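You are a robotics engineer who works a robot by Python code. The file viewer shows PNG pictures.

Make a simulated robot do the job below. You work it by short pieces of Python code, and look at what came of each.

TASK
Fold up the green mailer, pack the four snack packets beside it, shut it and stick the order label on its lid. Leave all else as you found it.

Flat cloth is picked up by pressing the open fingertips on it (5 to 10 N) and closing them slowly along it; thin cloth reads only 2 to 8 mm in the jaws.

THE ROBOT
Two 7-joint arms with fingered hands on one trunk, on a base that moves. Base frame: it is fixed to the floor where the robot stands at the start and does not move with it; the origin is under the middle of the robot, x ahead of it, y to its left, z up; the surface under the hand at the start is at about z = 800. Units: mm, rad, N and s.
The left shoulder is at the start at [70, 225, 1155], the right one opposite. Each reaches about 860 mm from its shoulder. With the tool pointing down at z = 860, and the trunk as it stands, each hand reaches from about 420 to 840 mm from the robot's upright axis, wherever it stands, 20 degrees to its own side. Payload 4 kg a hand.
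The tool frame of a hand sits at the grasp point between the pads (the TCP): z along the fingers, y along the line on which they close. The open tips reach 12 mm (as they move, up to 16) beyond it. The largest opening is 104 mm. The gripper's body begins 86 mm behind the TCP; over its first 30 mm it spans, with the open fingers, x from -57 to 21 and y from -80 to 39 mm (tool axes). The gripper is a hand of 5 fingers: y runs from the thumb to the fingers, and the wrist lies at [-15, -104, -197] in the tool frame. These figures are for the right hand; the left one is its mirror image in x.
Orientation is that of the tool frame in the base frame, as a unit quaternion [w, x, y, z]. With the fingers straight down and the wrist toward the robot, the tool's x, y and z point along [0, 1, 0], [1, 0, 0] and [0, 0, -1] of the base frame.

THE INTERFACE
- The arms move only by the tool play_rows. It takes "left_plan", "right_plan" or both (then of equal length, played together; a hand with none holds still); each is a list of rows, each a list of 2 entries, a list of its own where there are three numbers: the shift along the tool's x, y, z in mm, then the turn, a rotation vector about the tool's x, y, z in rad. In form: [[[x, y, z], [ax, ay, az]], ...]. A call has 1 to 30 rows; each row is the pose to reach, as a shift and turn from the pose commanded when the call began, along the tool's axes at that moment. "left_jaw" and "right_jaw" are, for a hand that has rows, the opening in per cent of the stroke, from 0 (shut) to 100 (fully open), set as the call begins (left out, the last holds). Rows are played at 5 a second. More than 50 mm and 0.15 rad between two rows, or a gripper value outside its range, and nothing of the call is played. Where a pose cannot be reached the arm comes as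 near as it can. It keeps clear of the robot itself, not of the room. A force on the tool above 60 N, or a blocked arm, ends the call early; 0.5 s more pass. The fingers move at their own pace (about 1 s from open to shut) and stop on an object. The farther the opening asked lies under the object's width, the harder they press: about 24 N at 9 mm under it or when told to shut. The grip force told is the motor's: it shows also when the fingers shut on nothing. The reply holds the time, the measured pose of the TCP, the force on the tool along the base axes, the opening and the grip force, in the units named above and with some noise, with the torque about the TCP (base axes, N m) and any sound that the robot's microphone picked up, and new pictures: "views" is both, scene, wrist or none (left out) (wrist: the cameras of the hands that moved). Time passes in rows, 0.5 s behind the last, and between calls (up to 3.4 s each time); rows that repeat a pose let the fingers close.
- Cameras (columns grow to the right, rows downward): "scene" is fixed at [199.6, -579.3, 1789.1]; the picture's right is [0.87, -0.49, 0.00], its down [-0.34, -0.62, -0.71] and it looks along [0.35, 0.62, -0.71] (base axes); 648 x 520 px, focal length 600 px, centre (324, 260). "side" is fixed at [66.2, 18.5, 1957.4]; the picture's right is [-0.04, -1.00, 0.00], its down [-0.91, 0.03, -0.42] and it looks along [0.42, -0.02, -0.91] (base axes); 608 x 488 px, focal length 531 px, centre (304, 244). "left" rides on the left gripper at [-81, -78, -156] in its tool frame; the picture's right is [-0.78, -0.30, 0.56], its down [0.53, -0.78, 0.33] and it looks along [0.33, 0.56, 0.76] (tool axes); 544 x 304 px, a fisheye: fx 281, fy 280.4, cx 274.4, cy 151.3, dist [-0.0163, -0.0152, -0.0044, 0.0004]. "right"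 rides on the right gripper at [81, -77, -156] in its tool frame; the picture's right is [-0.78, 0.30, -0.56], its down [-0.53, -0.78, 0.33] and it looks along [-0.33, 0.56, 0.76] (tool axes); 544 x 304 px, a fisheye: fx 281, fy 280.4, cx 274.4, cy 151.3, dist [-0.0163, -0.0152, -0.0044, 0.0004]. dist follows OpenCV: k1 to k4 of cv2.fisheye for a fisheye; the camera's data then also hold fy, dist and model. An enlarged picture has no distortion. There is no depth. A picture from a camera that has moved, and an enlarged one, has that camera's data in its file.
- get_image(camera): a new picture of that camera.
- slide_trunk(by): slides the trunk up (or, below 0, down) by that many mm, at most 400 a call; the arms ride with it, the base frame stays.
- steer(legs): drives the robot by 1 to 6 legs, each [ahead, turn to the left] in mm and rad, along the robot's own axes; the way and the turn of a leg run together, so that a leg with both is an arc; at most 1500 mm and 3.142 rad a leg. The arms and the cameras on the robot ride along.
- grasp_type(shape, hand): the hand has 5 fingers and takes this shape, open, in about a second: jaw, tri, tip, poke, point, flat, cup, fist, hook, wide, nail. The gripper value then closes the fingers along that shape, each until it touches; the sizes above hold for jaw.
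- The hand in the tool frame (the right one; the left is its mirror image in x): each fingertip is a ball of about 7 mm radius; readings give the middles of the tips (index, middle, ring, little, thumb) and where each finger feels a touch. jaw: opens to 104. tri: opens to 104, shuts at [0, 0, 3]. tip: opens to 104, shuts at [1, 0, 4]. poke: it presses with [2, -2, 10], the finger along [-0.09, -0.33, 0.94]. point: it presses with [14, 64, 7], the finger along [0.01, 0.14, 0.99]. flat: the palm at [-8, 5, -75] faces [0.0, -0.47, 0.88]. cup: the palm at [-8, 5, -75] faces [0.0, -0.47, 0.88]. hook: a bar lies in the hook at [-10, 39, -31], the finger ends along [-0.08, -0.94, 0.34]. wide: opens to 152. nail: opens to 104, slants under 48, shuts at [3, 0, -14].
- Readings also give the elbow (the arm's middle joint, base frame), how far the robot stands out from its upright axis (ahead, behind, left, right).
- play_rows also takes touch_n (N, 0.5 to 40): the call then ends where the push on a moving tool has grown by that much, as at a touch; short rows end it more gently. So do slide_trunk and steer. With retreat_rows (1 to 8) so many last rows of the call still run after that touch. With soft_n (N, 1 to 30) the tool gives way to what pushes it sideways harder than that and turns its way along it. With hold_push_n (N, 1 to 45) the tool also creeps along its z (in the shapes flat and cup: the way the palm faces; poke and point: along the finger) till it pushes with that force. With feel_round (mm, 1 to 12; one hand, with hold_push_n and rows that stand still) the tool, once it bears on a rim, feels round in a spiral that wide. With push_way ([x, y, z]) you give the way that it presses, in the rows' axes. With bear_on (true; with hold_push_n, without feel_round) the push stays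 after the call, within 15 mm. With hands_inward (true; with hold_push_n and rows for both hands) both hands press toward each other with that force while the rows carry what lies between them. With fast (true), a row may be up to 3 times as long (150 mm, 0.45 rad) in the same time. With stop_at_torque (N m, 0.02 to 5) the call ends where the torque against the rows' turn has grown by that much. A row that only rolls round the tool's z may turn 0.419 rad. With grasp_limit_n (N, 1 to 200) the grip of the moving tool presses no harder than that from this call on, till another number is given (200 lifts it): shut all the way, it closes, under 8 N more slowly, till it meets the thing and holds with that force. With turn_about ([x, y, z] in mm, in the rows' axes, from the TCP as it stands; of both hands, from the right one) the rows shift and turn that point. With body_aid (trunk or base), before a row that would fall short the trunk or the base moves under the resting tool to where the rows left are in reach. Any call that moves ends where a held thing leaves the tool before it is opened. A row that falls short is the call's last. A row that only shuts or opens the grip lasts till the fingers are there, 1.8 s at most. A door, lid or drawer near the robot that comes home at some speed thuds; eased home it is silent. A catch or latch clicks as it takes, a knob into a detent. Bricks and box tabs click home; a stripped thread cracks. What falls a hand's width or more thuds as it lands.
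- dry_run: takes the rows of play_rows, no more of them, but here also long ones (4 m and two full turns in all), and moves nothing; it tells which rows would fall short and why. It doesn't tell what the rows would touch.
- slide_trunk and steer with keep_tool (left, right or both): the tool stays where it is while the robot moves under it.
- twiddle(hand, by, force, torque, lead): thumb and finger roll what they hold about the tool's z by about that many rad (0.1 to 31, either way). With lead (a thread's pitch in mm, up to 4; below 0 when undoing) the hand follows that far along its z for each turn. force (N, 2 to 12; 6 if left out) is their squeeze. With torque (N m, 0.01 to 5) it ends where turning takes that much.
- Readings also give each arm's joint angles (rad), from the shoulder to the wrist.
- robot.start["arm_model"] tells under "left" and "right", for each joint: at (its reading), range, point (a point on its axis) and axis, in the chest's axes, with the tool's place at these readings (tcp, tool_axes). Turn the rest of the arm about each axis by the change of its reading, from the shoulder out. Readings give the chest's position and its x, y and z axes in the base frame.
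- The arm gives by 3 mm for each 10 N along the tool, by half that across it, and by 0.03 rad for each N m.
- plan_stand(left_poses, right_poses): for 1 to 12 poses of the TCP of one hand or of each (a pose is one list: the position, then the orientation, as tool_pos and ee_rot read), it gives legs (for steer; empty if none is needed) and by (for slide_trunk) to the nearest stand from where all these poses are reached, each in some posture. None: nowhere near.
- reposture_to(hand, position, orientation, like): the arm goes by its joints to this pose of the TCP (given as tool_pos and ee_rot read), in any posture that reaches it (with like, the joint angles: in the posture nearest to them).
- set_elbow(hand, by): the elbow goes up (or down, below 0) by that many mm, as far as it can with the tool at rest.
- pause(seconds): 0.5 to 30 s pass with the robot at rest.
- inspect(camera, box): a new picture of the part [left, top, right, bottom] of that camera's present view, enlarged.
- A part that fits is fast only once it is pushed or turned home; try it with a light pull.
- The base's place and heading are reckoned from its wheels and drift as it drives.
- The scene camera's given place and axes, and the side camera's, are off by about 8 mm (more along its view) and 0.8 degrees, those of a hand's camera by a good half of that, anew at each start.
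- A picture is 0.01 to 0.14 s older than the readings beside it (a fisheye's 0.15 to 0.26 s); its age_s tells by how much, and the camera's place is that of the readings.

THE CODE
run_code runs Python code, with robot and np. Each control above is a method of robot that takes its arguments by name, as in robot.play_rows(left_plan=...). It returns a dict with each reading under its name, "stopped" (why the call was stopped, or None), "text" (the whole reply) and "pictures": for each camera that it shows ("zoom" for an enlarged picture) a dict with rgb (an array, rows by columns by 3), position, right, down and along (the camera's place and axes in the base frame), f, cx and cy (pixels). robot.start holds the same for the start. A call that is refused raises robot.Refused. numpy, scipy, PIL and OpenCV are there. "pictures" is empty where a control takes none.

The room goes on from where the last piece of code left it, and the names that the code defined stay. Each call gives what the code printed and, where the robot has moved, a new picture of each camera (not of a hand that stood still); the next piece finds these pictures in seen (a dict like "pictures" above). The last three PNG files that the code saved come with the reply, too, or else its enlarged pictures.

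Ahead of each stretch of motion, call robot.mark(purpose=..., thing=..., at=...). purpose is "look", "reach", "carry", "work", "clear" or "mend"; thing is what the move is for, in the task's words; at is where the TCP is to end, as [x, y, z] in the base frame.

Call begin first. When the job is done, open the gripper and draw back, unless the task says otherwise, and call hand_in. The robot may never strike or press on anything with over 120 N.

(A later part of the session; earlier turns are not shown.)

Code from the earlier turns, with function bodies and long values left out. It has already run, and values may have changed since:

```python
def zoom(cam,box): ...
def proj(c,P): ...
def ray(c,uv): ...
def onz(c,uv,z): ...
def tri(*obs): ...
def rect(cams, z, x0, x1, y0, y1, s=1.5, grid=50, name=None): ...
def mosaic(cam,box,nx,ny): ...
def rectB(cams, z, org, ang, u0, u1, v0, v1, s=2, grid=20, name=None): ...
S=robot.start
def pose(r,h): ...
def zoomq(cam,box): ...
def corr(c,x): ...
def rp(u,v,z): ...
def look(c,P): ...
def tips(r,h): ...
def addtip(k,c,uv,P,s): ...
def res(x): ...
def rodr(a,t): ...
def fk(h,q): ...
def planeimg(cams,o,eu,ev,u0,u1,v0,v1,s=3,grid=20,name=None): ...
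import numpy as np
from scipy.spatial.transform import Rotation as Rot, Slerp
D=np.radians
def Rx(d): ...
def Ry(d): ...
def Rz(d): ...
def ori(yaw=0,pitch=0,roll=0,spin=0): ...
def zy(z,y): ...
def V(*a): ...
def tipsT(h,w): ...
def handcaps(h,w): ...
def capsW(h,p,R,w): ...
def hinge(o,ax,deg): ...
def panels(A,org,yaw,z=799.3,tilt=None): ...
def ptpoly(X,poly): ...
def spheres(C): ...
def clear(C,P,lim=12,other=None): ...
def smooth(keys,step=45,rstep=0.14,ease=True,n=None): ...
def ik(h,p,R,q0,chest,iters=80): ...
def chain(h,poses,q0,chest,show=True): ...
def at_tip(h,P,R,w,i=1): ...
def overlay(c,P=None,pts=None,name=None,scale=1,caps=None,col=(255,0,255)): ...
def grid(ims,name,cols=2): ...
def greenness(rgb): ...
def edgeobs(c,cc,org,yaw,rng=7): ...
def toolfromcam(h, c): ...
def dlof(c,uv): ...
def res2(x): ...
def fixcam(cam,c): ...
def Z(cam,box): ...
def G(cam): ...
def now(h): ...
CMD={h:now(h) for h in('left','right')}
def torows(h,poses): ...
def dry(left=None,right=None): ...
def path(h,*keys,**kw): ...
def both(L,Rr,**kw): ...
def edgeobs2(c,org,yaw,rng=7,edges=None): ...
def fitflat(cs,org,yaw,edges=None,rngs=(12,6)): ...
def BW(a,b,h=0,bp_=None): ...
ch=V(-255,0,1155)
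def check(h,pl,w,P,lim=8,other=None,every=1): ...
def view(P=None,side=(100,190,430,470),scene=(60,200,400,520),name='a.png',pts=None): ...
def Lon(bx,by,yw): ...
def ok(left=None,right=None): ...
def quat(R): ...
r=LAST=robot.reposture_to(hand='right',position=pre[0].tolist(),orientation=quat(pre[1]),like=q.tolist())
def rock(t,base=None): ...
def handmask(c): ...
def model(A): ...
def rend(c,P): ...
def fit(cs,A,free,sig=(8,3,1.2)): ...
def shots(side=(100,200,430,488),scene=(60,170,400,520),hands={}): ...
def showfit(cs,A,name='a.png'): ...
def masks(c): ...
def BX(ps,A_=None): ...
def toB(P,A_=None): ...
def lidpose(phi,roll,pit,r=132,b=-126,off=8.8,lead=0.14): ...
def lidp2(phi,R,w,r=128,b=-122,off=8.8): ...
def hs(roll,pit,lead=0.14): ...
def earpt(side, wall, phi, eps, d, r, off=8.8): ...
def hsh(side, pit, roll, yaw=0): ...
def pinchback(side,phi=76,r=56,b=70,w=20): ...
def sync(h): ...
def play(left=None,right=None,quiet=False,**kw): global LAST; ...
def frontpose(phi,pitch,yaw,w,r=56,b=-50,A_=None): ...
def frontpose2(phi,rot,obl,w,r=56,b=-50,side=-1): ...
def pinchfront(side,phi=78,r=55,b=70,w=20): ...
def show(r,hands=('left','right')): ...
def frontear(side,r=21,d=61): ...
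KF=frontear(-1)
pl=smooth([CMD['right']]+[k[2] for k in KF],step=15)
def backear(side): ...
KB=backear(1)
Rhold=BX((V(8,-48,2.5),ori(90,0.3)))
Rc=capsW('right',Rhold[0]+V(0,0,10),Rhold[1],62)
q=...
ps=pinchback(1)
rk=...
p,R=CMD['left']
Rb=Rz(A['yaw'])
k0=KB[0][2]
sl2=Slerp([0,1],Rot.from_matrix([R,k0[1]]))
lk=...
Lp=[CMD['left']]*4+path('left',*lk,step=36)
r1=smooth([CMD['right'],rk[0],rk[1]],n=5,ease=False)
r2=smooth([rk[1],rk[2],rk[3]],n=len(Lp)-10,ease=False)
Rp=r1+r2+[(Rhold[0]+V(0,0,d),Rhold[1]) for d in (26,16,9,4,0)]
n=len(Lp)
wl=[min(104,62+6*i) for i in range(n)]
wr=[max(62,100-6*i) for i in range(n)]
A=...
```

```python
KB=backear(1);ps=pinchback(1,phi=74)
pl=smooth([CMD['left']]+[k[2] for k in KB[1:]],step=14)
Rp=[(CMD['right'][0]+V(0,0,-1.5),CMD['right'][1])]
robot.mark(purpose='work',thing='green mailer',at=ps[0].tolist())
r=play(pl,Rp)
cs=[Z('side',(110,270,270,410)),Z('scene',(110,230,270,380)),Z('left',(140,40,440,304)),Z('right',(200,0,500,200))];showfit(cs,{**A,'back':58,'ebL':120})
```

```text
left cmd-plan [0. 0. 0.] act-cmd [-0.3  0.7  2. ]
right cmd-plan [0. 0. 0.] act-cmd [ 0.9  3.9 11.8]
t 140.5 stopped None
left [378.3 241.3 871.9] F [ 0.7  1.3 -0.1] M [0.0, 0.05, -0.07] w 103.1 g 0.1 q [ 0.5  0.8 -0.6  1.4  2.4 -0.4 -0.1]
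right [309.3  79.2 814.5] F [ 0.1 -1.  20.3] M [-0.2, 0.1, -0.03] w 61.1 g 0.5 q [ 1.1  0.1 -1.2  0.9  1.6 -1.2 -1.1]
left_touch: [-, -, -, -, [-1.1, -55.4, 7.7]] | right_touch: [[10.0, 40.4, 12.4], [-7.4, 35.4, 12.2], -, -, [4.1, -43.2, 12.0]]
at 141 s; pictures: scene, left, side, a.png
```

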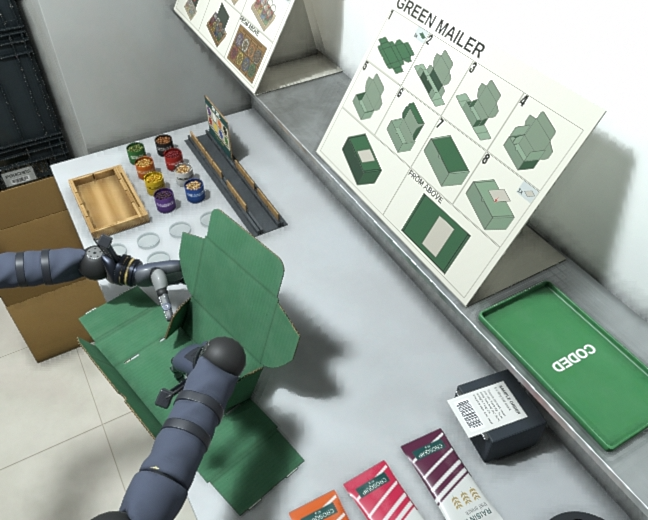

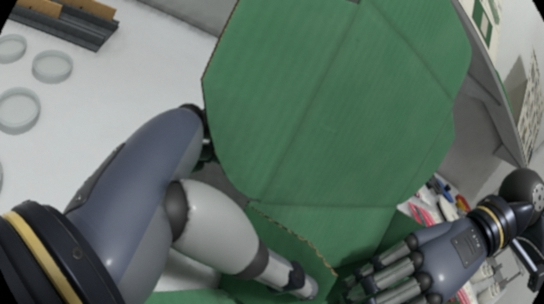

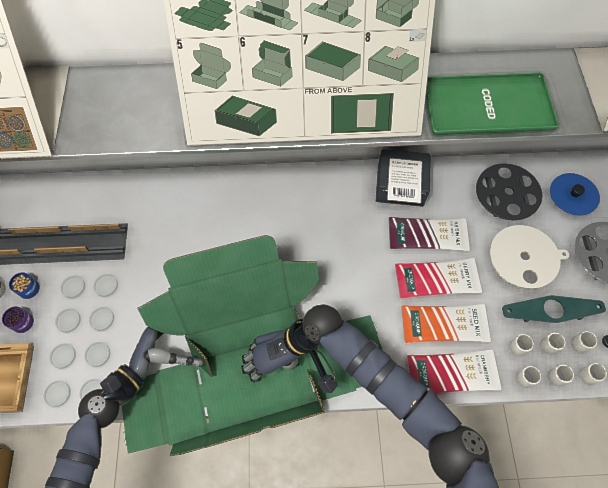

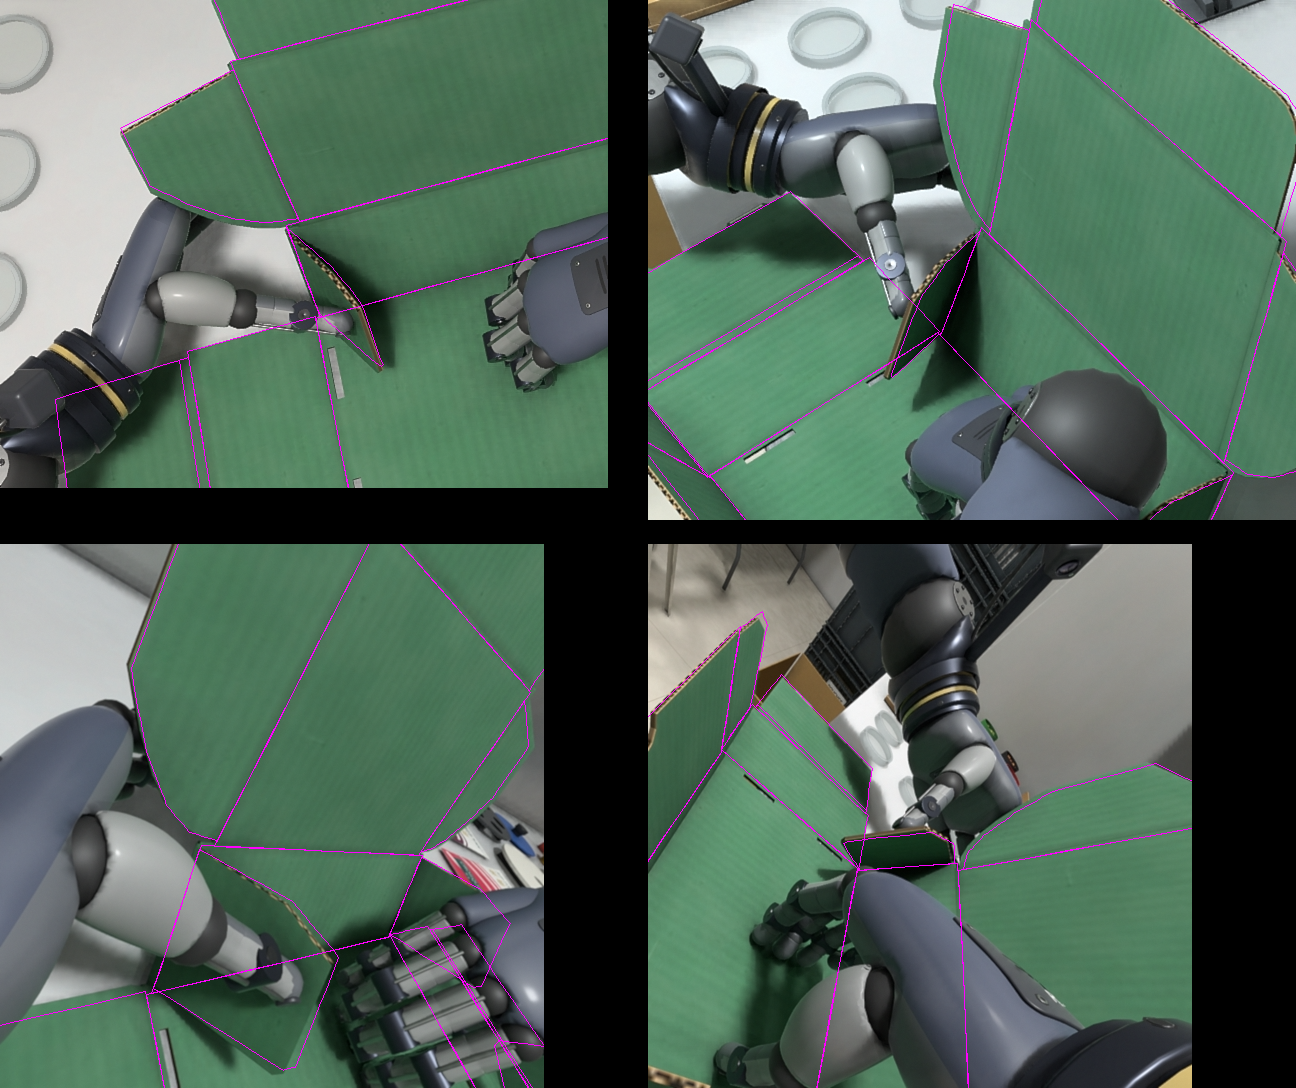

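```python
pl=[CMD['left']]+path('left',ps,n=6)
r=play(pl+[ps]*2,None,left_jaw=20)
print(r['left_fingertips'])
c1=Z('side',(150,300,260,390));c2=Z('left',(140,40,440,304));grid([overlay(c,model({**A,'back':76,'ebL':160})) for c in (c1,c2)],'a.png')
```

```text
left cmd-plan [0. 0. 0.] act-cmd [ 1.8  1.8 -0.4]
t 143.0 stopped None
left [355.8 212.  848.7] F [ 0.6 -0.2  0.2] M [0.0, -0.02, 0.02] w 40.2 g 9.7 q [ 0.4  0.8 -0.7  1.5  2.3 -0.3 -0. ]
right [309.3  79.2 814.5] F [-0.3 -0.9 20.9] M [-0.24, 0.06, 0.06] w 61.3 g 0.2 q [ 1.1  0.1 -1.2  0.9  1.6 -1.2 -1.1]
left_mean force: [0.45, 0.33, 0.18] | left_touch: [-, [8.7, 15.0, 3.1], -, -, [2.0, -12.1, 4.8]] | right_mean force: [-0.48, -0.65, 20.14] | right_touch: [[10.3, 39.8, 12.0], [-6.9, 36.6, 11.7], -, -, [3.5, -43.0, 12.6]]
[[-5.9, 38.4, 4.6], [11.3, 18.8, 3.8], [27.4, 27.8, 0.3], [43.9, 29.4, -12.2], [-0.6, -18.7, 1.9]]
at 143 s; pictures: scene, left, side, a.png
```

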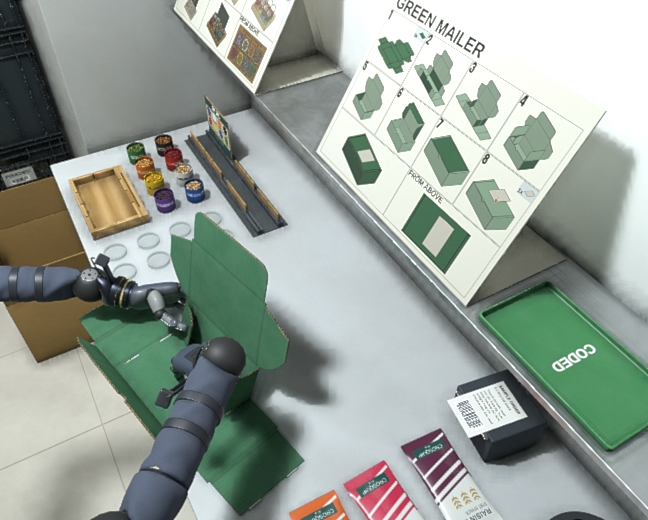

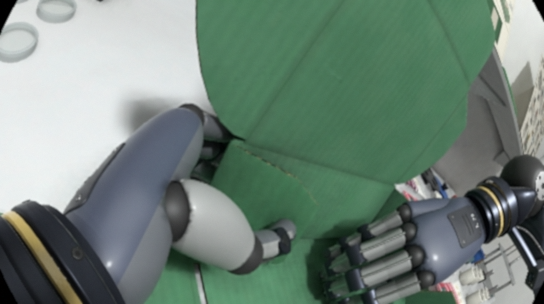

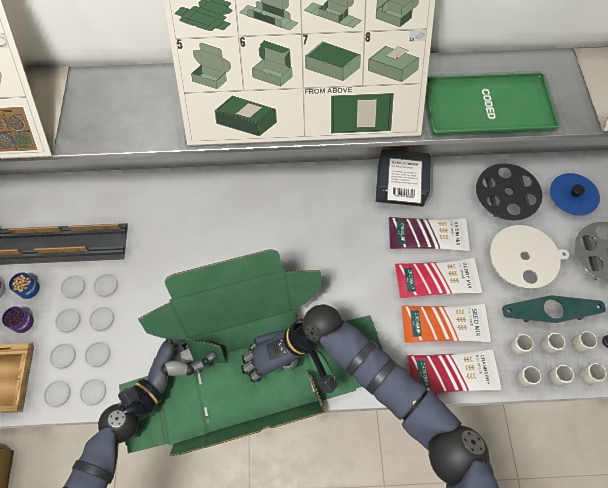

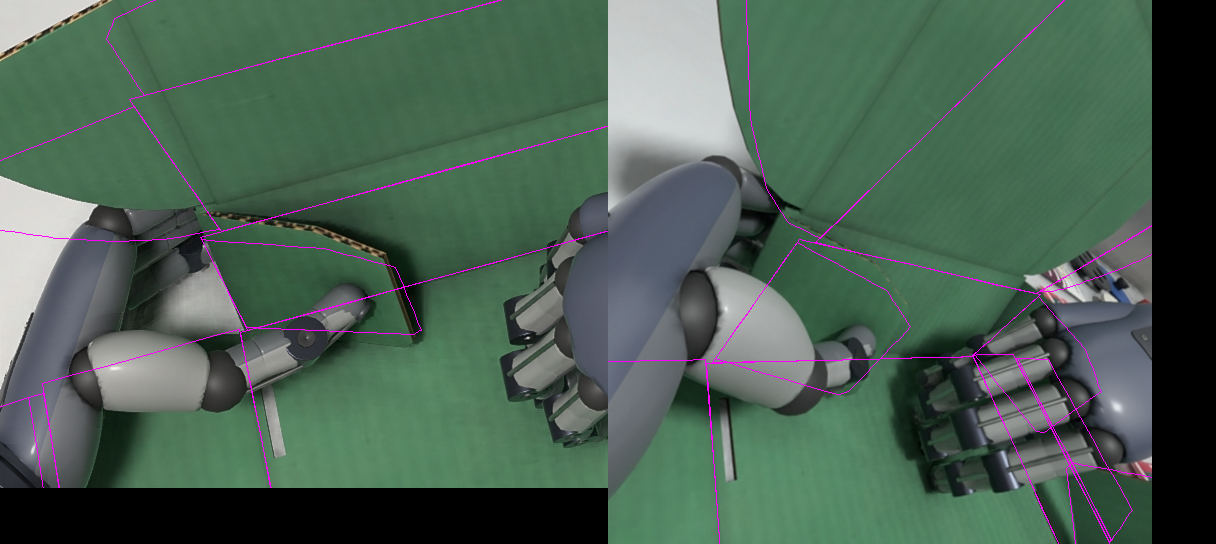

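```python
Rb=Rz(A['yaw']);A['ebL']=88
KF=frontear(1);pre=(KF[0][2][0]+Rb@V(-16,0,0),KF[0][2][1])
out=(KB[3][2][0]+Rb@V(-10,58,14),KB[3][2][1]);sl2=Slerp([0,1],Rot.from_matrix([out[1],pre[1]]))
k1=at_tip('left',BX((V(-40,228,40),np.eye(3)))[0],sl2(.6).as_matrix(),104,4);k2=at_tip('left',BX((V(-112,215,26),np.eye(3)))[0],sl2(.95).as_matrix(),104,4)
p1=smooth([CMD['left'],KB[5][2],KB[4][2],(KB[3][2][0]+Rb@V(0,4,0),KB[3][2][1]),out],step=24,ease=False);p2=smooth([out,k1,k2,pre],step=36)
Rc=capsW('right',*pose(LAST,'right'),62)
check('left',p2,104,model(A),10,Rc)
for eps,phi,ps in KF: print(eps,clear(capsW('left',*ps,104),model({**A,'front':phi,'efL':eps}),12,Rc))
if ok(p1+p2+[k[2] for k in KF[1::2]]):
    robot.mark(purpose='clear',thing='green mailer',at=out[0].tolist())
    r=play([CMD['left']],None,left_jaw=100,quiet=True);print(r['left_width'],r['left_fingertips'])
    robot.mark(purpose='reach',thing='green mailer',at=pre[0].tolist())
    r=play(p1+p2)
    cs=shots(scene=(30,140,370,520));A=fit(cs,A,['x','y','yaw','front','back']);showfit(cs,A)
```

```text
0 ['efL:t2 -2']
12 ['efL:t3 1']
45 ['efL:t3 1']
80 ['efL:t3 1']
110 ['efL:t3 1']
138 ['efL:t3 1', 'HAND r3-palm 39']
160 ['efL:t3 1']
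23 rows: in reach
98.6 [[-6.4, 58.1, 2.8], [11.1, 58.8, 4.4], [28.1, 60.4, -0.4], [43.3, 57.0, -19.5], [-0.9, -59.2, 2.6]]
left cmd-plan [0. 0. 0.] act-cmd [-0.4  1.4 -0.3]
t 150.0 stopped None
left [161.7 241.7 867.4] F [-0.1 -0.7 -0.3] M [-0.01, 0.01, -0.01] w 101.7 g 0.0 q [-0.4  0.6  0.2  1.9  2.3 -0.9 -1.6]
right [309.3  79.2 814.5] F [ 0.  -1.9 19.5] M [-0.2, 0.1, 0.01] w 61.6 g 0.6 q [ 1.1  0.1 -1.2  0.9  1.6 -1.2 -1.1]
right_touch: [[9.4, 40.1, 11.4], [-7.3, 36.1, 11.8], -, -, [4.1, -43.5, 11.7]]
{'x': 289.8, 'y': 117.6, 'yaw': 13.7, 'front': 68.3, 'back': 61.6} cost 444
at 150 s; pictures: scene, left, side, a.png
```

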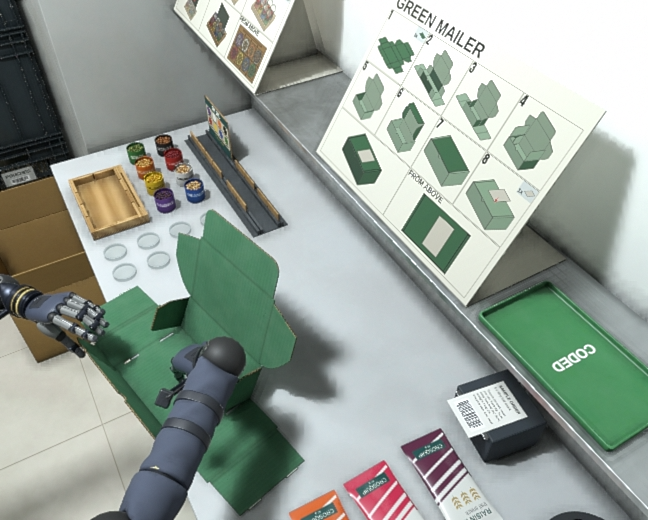

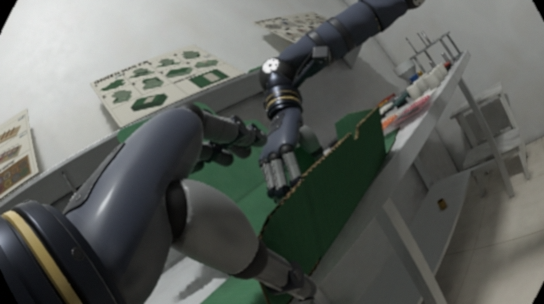

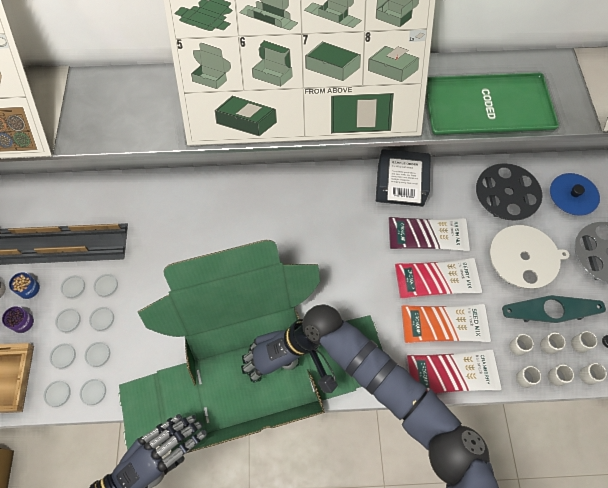

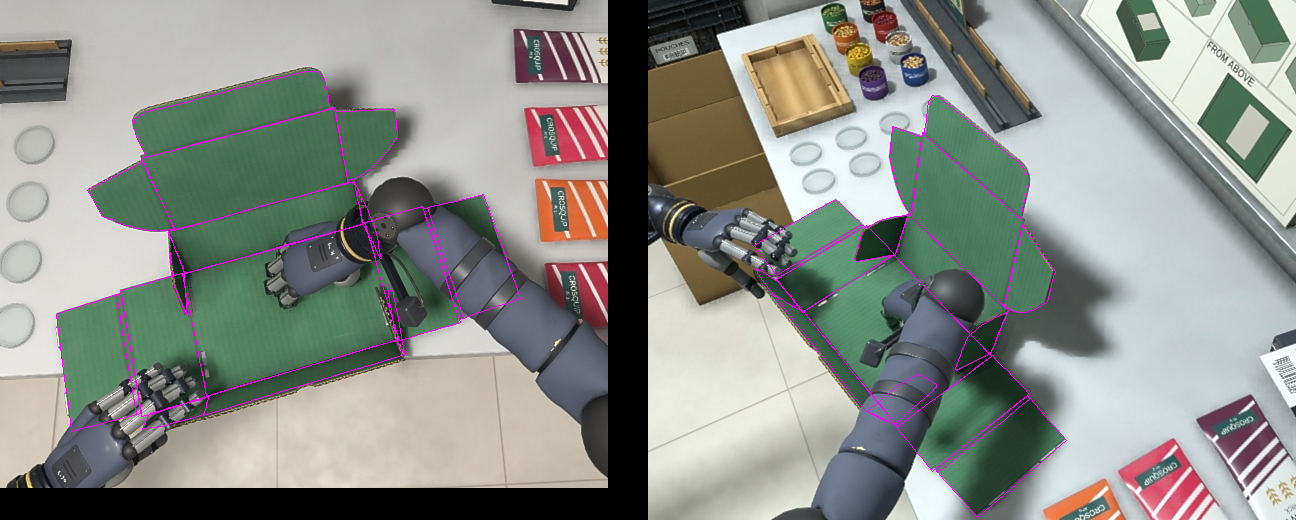

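```python
def fe(side,eps,phi,yw_,pit,d=61,r=21): return BX(at_tip('left' if side>0 else 'right',earpt(side,-1,phi,eps,d,r,9.3),ori(-side*yw_,pit),104,4))
ks=[fe(1,0,68,68,55),fe(1,12,75,70,55),fe(1,45,74,76,55),fe(1,80,70,84,56),fe(1,110,66,90,58),fe(1,132,63,95,60),fe(1,149,61,98,61)]
p1=smooth([CMD['left']]+ks,step=16)
p2=smooth([ks[-1],ks[5],ks[4],fe(1,78,68,82,56),fe(1,55,68,78,56)],step=20)
robot.mark(purpose='work',thing='green mailer',at=ks[-1][0].tolist())
r=play(p1+[p1[-1]]*2+p2)
cs=shots(scene=(30,140,370,520));A.update(efL=88,efR=100);A=fit(cs,A,['x','y','yaw','front','back'])
cs=[Z('side',(150,320,350,470)),Z('scene',(60,280,240,450)),Z('left',(140,40,440,304)),Z('right',(0,0,400,304))];showfit(cs,A)
```

```text
left cmd-plan [0. 0. 0.] act-cmd [0.4 0.9 0.3]
t 154.7 stopped None
left [224.  236.2 888.2] F [ 0.1  0.  -0.5] M [-0.02, 0.0, -0.01] w 103.2 g 0.2 q [-0.   0.7  0.1  1.6  2.3 -1.1 -1.5]
right [309.3  79.2 814.5] F [-0.4 -0.5 21. ] M [-0.32, -0.01, 0.02] w 61.7 g 0.5 q [ 1.1  0.1 -1.2  0.9  1.6 -1.2 -1.1]
right_touch: [[9.8, 40.1, 11.7], [-6.6, 36.7, 12.6], -, -, [4.2, -43.3, 11.5]]
{'x': 290.5, 'y': 118.2, 'yaw': 13.5, 'front': 67.6, 'back': 61.9} cost 449
at 155 s; pictures: scene, left, side, a.png
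```

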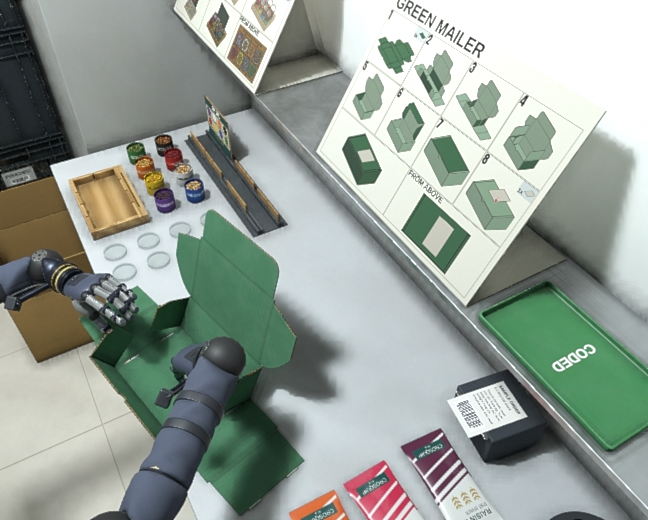

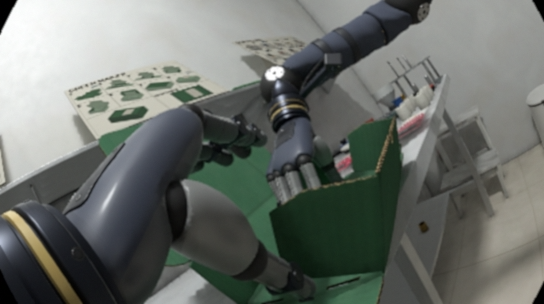

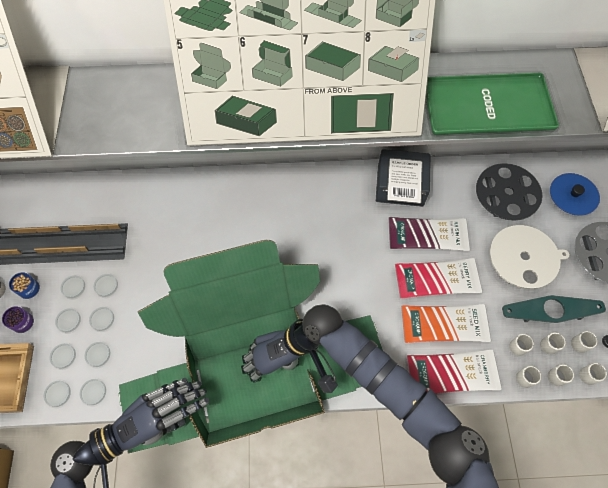

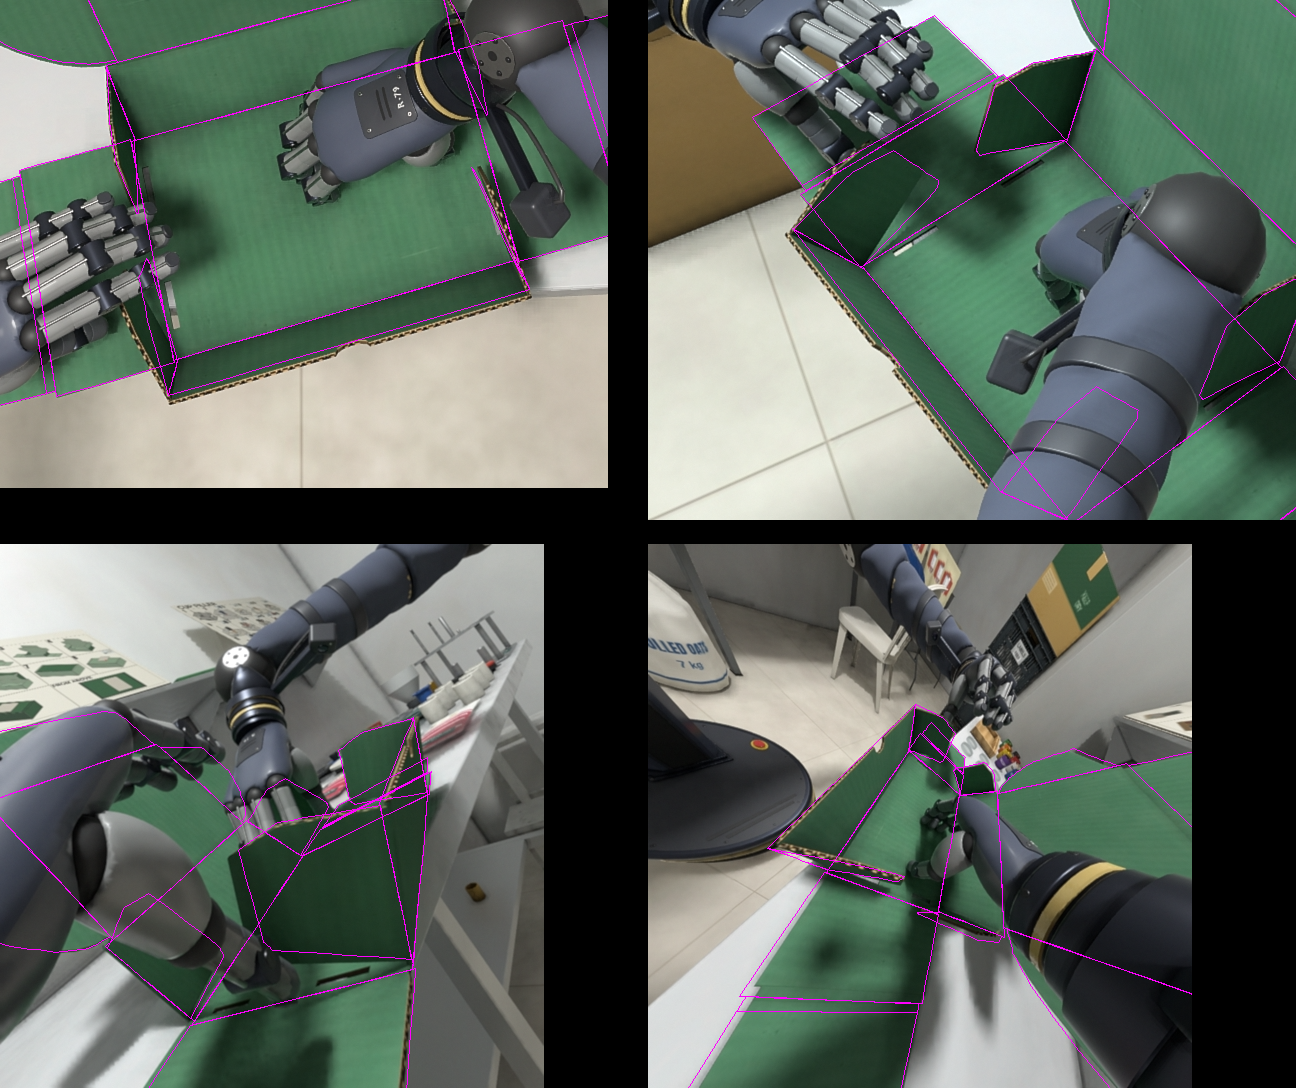

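```python
A.update(efL=76,efR=98,ebL=88,ebR=84,front=67)
def wingpt(side,th,beta,r,a,off=9.3):
    d=lambda t:V(0,side*np.cos(D(t)),np.sin(D(t)))
    nn=V(0,-side*np.sin(D(th+beta)),np.cos(D(th+beta)))
    return V(a,side*121,0)+d(th)*79.5+d(th+beta/2)*6+d(th+beta)*r-nn*off
def wingpose(side,th,beta,r,a,yaw,pit,w,off=9.3):
    h='left' if side>0 else 'right';R=ori(-side*yaw,pit);T=tipsT(h,w)[:3]@R.T
    nn=V(0,-side*np.sin(D(th+beta)),np.cos(D(th+beta)))
    p=wingpt(side,th,beta,r,a,off)-T[1];p=p-nn*((T-T[1])@nn).max()
    return BX((p,R))
WW=70;q=V(*LAST['left_joint angles'])
WK=[(0,-46,72,72),(15,-46,74,70),(32,-44,76,68),(50,-34,80,64),(70,-15,86,60),(88,0,90,56)]
ks=[]
for th,a,yw_,pit in WK:
    ps=wingpose(1,th,0,54,a,yw_,pit,WW);ks.append(ps);print(th,toB(ps[0]),clear(capsW('left',*ps,WW),model({**A,'outL':th}),14,Rc));q=chain('left',[('',ps)],q,ch)
Rb=Rz(A['yaw']);pre=(ks[0][0]+V(0,0,-16),ks[0][1])
p,R=CMD['left']
k1=(p+Rb@V(-52,62,0),ori(A['yaw']-76,60));k2=(pre[0]+Rb@V(-72,22,48),ori(A['yaw']-73,68));k3=(pre[0]+Rb@V(-52,14,-4),pre[1])
p1=path('left',k1,k2,k3,pre,step=34);check('left',p1,[100,92,84,76]+[70]*20,model(A),12)
p2=smooth([pre]+ks,step=20);ok(p1+p2[1::2])
```

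```text
0 [-61.6 273.1 -50.2] ['inL:m2 -8', 'table:l3 12']
           err    0 0.00 margin j6 0.12 q [ 0.1  0.4  0.5  0.7  2.2 -1.9 -2. ] elb [-128.  377.  867.] wr [ 65. 565. 713.]
15 [-61.6 272.9 -12.2] ['inL:m2 -8']
           err    0 0.00 margin j6 0.20 q [ 0.1  0.5  0.5  1.   2.2 -1.8 -1.8] elb [-150.  379.  865.] wr [ 71. 569. 759.]
32 [-59.4 261.5  26.8] ['inL:m2 -1']
           err    0 0.00 margin j6 0.27 q [ 0.   0.5  0.5  1.2  2.2 -1.7 -1.7] elb [-161.  380.  864.] wr [ 83. 563. 806.]
50 [-48.7 239.1  63.6] ['inL:i3 1']
           err    0 0.00 margin j6 0.34 q [ 0.   0.5  0.5  1.3  2.2 -1.7 -1.5] elb [-154.  390.  870.] wr [113. 550. 858.]
70 [-27.7 201.7  93.3] ['inL:i3 1']
           err    0 0.00 margin j6 0.38 q [ 0.2  0.5  0.3  1.3  2.2 -1.6 -1.4] elb [-120.  402.  883.] wr [164. 525. 903.]
88 [-11.  162.  106.5] ['inL:m3 1']
           err    0 0.00 margin j6 0.42 q [ 0.3  0.6  0.2  1.4  2.1 -1.6 -1.4] elb [-90. 404. 894.] wr [205. 493. 932.]
11 [145. 370. 733.] ['inL:m2 6']
12 [167. 369. 736.] ['inL:m2 1']
20 rows: in reach
at 155 s; pictures: scene, side
```

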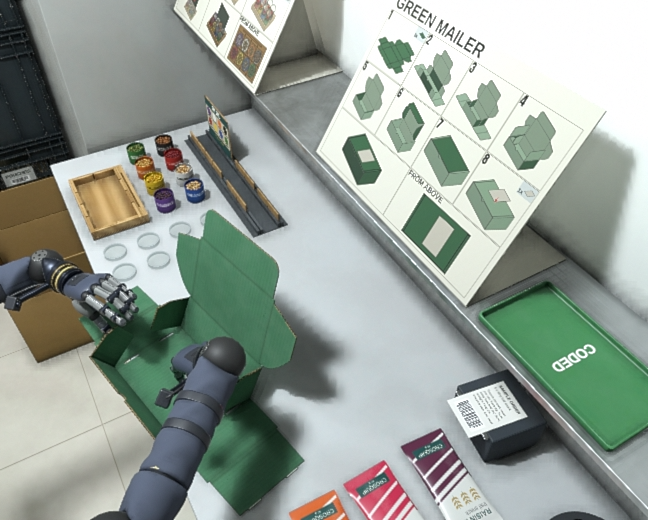

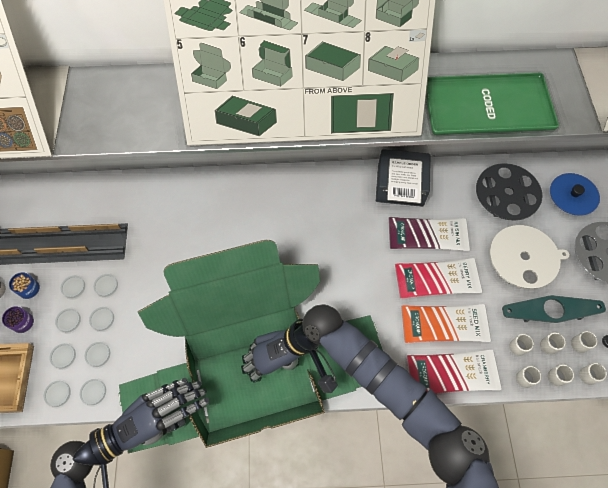

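```python
c=fixcam('scene',S['pictures']['scene'])
b0=onz(c,(38,361),0);b1=onz(c,(117,332),0);print(b0,b1)
for z in (300,350,400,450,500): print(z,proj(c,b0+V(0,0,z)),proj(c,b1+V(0,0,z)))
```

```text
[ -62.1 1023.1    0. ] [ 222.3 1015.6    0. ]
300 [  7.2 306.8] [ 95.8 277.3]
350 [  1.4 296.6] [ 91.9 267. ]
400 [ -4.6 286. ] [ 87.8 256.4]
450 [-10.9 275. ] [ 83.5 245.4]
500 [-17.4 263.6] [ 79.1 234. ]
at 155 s; pictures: none, as the robot has not moved
```

```python
pre=(ks[0][0]+V(0,0,-21),ks[0][1]);k3=(pre[0]+Rb@V(-52,14,-2),pre[1])
p1=path('left',k1,k2,k3,pre,step=34)
robot.mark(purpose='reach',thing='green mailer',at=pre[0].tolist())
r=play(p1,None,left_jaw=67)
T=toB(tips(r,'left'));print(T)
if T[:3,2].max()<-12 and np.linalg.norm(r['left_contact_force'])<2:
    p2=smooth([pre]+ks[1:],step=21)
    robot.mark(purpose='work',thing='green mailer',at=p2[-1][0].tolist())
    r=play(p2+[p2[-1]]*2)
    cs=shots(scene=(30,140,370,520));A.update(outL=88);A=fit(cs,A,['x','y','yaw','outL'])
    cs=[Z('side',(130,300,330,470)),Z('scene',(40,230,260,450)),Z('left',(140,40,440,304)),Z('right',(100,0,400,220))];showfit(cs,A)
```

```text
left cmd-plan [0. 0. 0.] act-cmd [ 0.6 -2.6 -1.6]
t 157.6 stopped None
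left [167.6 366.8 728.9] F [-0.1  1.  -0.5] M [0.02, -0.04, -0.03] w 69.6 g 0.2 q [ 0.2  0.5  0.2  0.5  2.4 -1.9 -2.1]
right [309.4  79.3 814.5] F [-1.1 -1.8 19.5] M [-0.22, 0.04, -0.02] w 61.8 g 0.4 q [ 1.1  0.1 -1.2  0.9  1.6 -1.2 -1.1]
right_touch: [[10.4, 39.8, 13.2], [-7.5, 37.1, 11.9], -, -, [4.0, -43.0, 12.2]]
[[ -63.1  252.7  -34.7]
 [ -46.5  258.3  -34.7]
 [ -31.5  266.6  -32.1]
 [ -21.5  281.7  -26.7]
 [ -64.1  280.6 -114.2]]
left cmd-plan [0. 0. 0.] act-cmd [0.6 0.3 0.2]
t 160.9 stopped None
left [242.7 273.5 908.4] F [0.1 0.7 0.9] M [-0.02, -0.02, 0.0] w 71.1 g 0.1 q [ 0.3  0.7 -0.   1.3  2.3 -1.5 -1.5]
right [309.3  79.3 814.5] F [-0.1 -0.1 20.2] M [-0.3, 0.02, -0.02] w 61.8 g 0.4 q [ 1.1  0.1 -1.2  0.9  1.6 -1.2 -1.1]
left_mean force: [-0.07, 1.19, 0.09] | left_touch: [[-9.5, 45.7, 12.3], -, -, -, -] | right_mean force: [0.1, -0.66, 19.94] | right_touch: [[10.4, 40.2, 12.5], [-7.0, 36.7, 12.3], -, -, [4.0, -42.7, 11.6]]
{'x': 290.8, 'y': 118.8, 'yaw': 13.4, 'outL': 95.0} cost 438
at 161 s; pictures: scene, left, side, a.png
```

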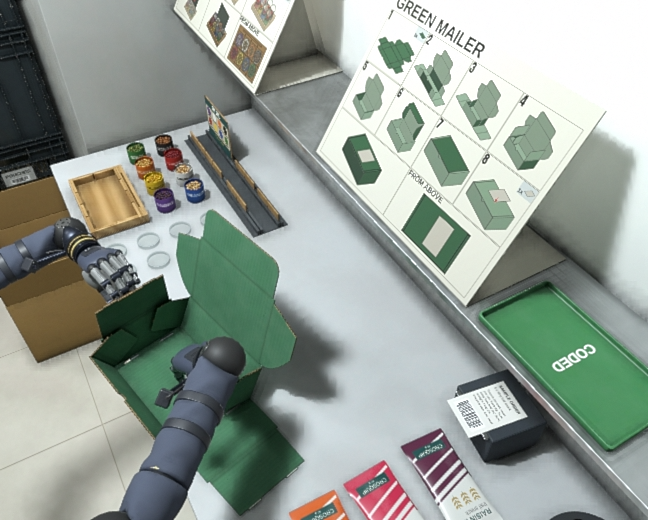

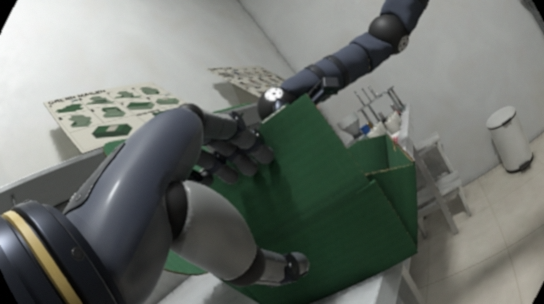

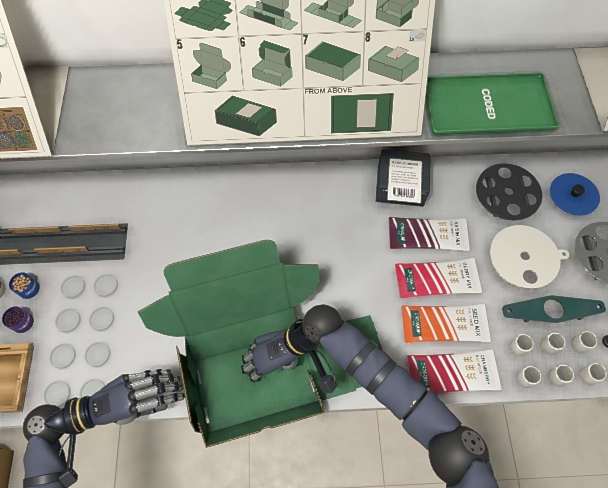

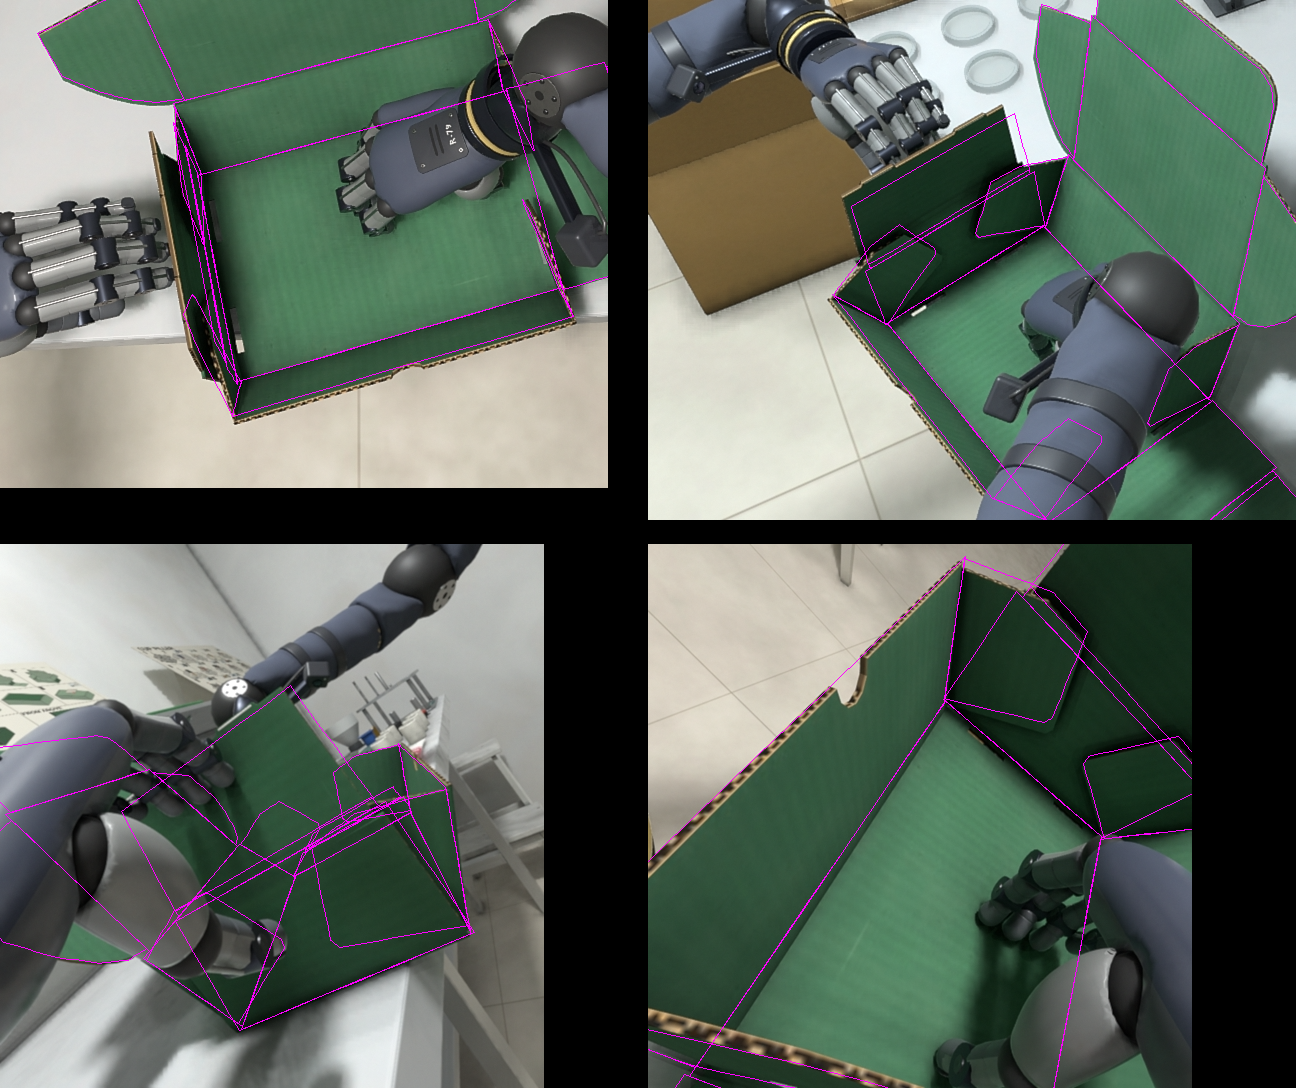

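```python
A.update(outL=90,efL=90,ebL=90,inL=0)
ks=[]
for th,be,r_,pit in ((96,6,55,54),(98,22,55,51),(97,40,54,47),(95,58,53,43)):
    ps=wingpose(1,th,be,r_,0,90,pit,WW);ks.append(ps);print(th,be,toB(ps[0]),clear(capsW('left',*ps,WW),model({**A,'outL':th,'inL':be}),14,Rc))
pl=smooth([CMD['left']]+ks,step=13)
robot.mark(purpose='work',thing='green mailer',at=pl[-1][0].tolist())
r=play(pl+[pl[-1]]*2)
cs=[Z('side',(130,300,330,470)),Z('scene',(40,230,260,450)),Z('left',(140,40,440,304)),Z('right',(100,0,400,220))];showfit(cs,{**A,'outL':95,'inL':58})
```

```text
96 6 [-11.  137.3 109.1] ['inL:m3 1']
98 22 [-11.  118.1 106.6] ['inL:m3 1']
97 40 [-11.  107.   99.9] ['efL:t3 13', 'outL:t3 13', 'inL:m3 1']
95 58 [-11.  101.2  90.8] ['efL:t3 9', 'outL:t3 6', 'inL:m3 1']
left cmd-plan [0. 0. 0.] act-cmd [-1.2  1.   0.4]
t 162.9 stopped None
left [255.5 215.7 892.9] F [-0.1  1.7  3.7] M [-0.1, -0.03, 0.02] w 71.5 g 0.0 q [ 0.3  0.7 -0.2  1.5  2.1 -1.3 -1.3]
right [309.2  79.3 814.5] F [ 0.2 -0.9 19.7] M [-0.27, 0.02, 0.0] w 61.8 g 0.7 q [ 1.1  0.1 -1.2  0.9  1.6 -1.2 -1.1]
left_mean force: [0.09, 0.65, 2.48] | left_touch: [-, [9.6, 42.9, 12.4], -, -, -] | right_mean force: [-0.03, -0.41, 19.71] | right_touch: [[10.2, 40.7, 12.9], [-6.7, 37.5, 11.5], -, -, [3.2, -42.6, 11.6]]
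at 163 s; pictures: scene, left, side, a.png
```

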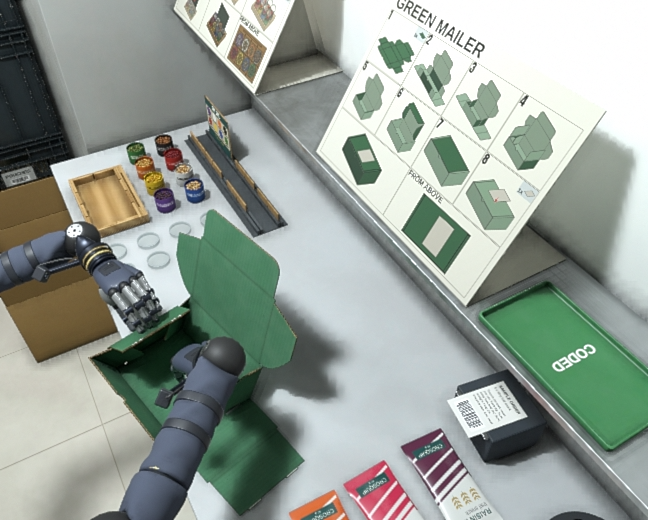

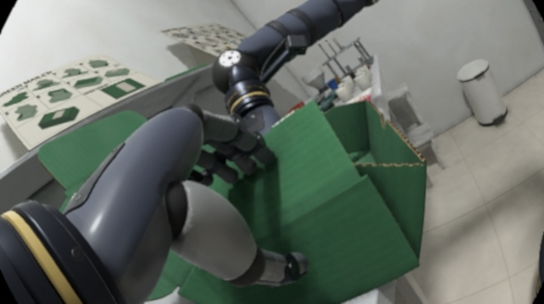

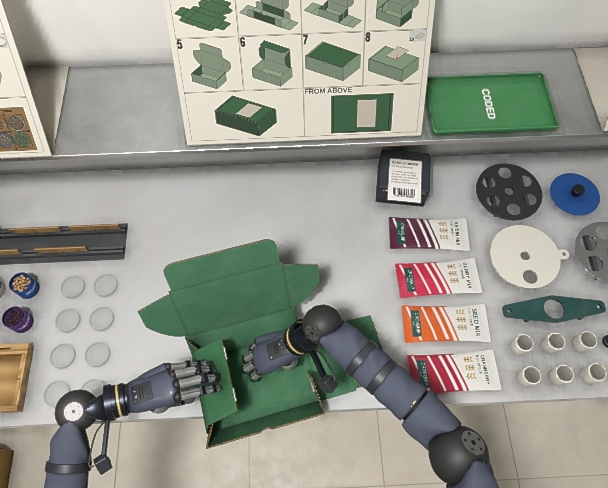

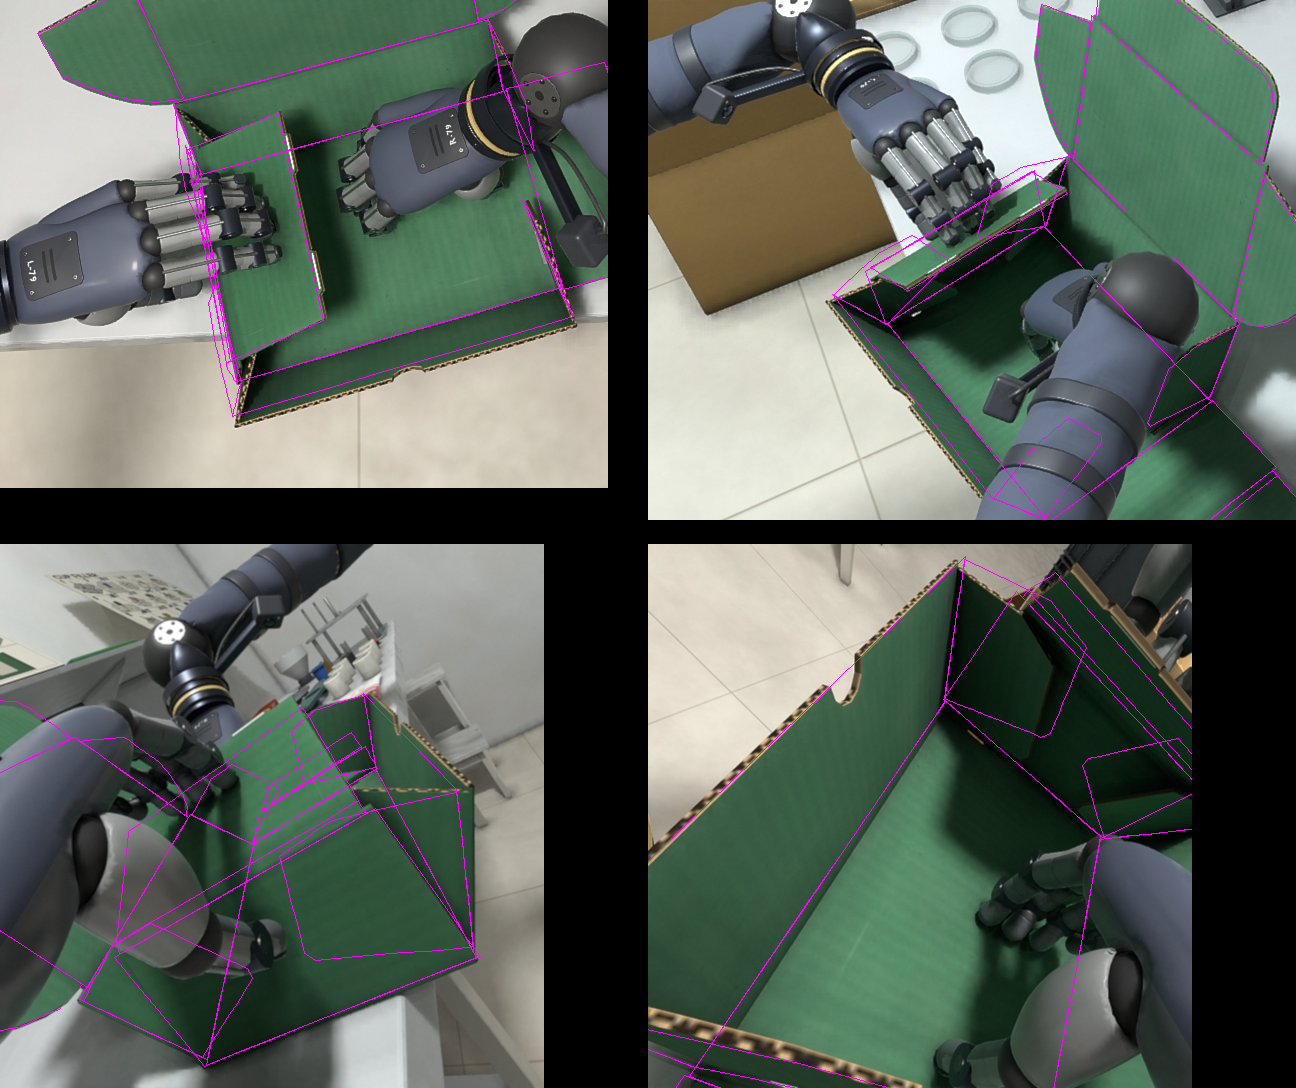

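```python
import inspect as _i
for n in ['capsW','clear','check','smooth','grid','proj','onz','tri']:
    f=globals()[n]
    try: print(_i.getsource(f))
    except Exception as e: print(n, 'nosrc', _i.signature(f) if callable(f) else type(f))
cs=shots(hands={'left':(0,0,544,304),'right':(0,0,544,304)})
grid([overlay(c) for c in cs],'a.png')
```

```text
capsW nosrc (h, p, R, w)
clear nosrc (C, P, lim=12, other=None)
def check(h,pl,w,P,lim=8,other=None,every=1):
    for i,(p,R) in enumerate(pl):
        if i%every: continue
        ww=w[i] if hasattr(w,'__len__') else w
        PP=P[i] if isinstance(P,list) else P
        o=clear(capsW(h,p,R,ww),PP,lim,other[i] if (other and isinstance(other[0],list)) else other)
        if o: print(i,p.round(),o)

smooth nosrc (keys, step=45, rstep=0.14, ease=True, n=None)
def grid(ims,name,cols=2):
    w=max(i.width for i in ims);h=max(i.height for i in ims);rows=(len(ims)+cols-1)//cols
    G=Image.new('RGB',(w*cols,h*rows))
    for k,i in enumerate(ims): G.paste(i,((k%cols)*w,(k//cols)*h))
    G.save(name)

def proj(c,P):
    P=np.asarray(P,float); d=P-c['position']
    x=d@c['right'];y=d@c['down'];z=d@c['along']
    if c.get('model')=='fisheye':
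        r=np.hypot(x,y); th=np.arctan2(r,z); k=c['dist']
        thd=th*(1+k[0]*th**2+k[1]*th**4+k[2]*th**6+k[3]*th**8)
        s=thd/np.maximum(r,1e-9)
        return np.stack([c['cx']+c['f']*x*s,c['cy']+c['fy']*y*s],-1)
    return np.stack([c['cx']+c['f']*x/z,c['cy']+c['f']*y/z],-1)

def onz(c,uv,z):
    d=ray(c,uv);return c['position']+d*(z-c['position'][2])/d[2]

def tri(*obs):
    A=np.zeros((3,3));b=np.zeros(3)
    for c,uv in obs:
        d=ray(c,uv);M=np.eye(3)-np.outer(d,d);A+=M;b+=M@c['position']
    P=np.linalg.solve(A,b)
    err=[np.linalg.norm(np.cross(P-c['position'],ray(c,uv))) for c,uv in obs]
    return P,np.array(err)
at 163 s; pictures: a.png
```

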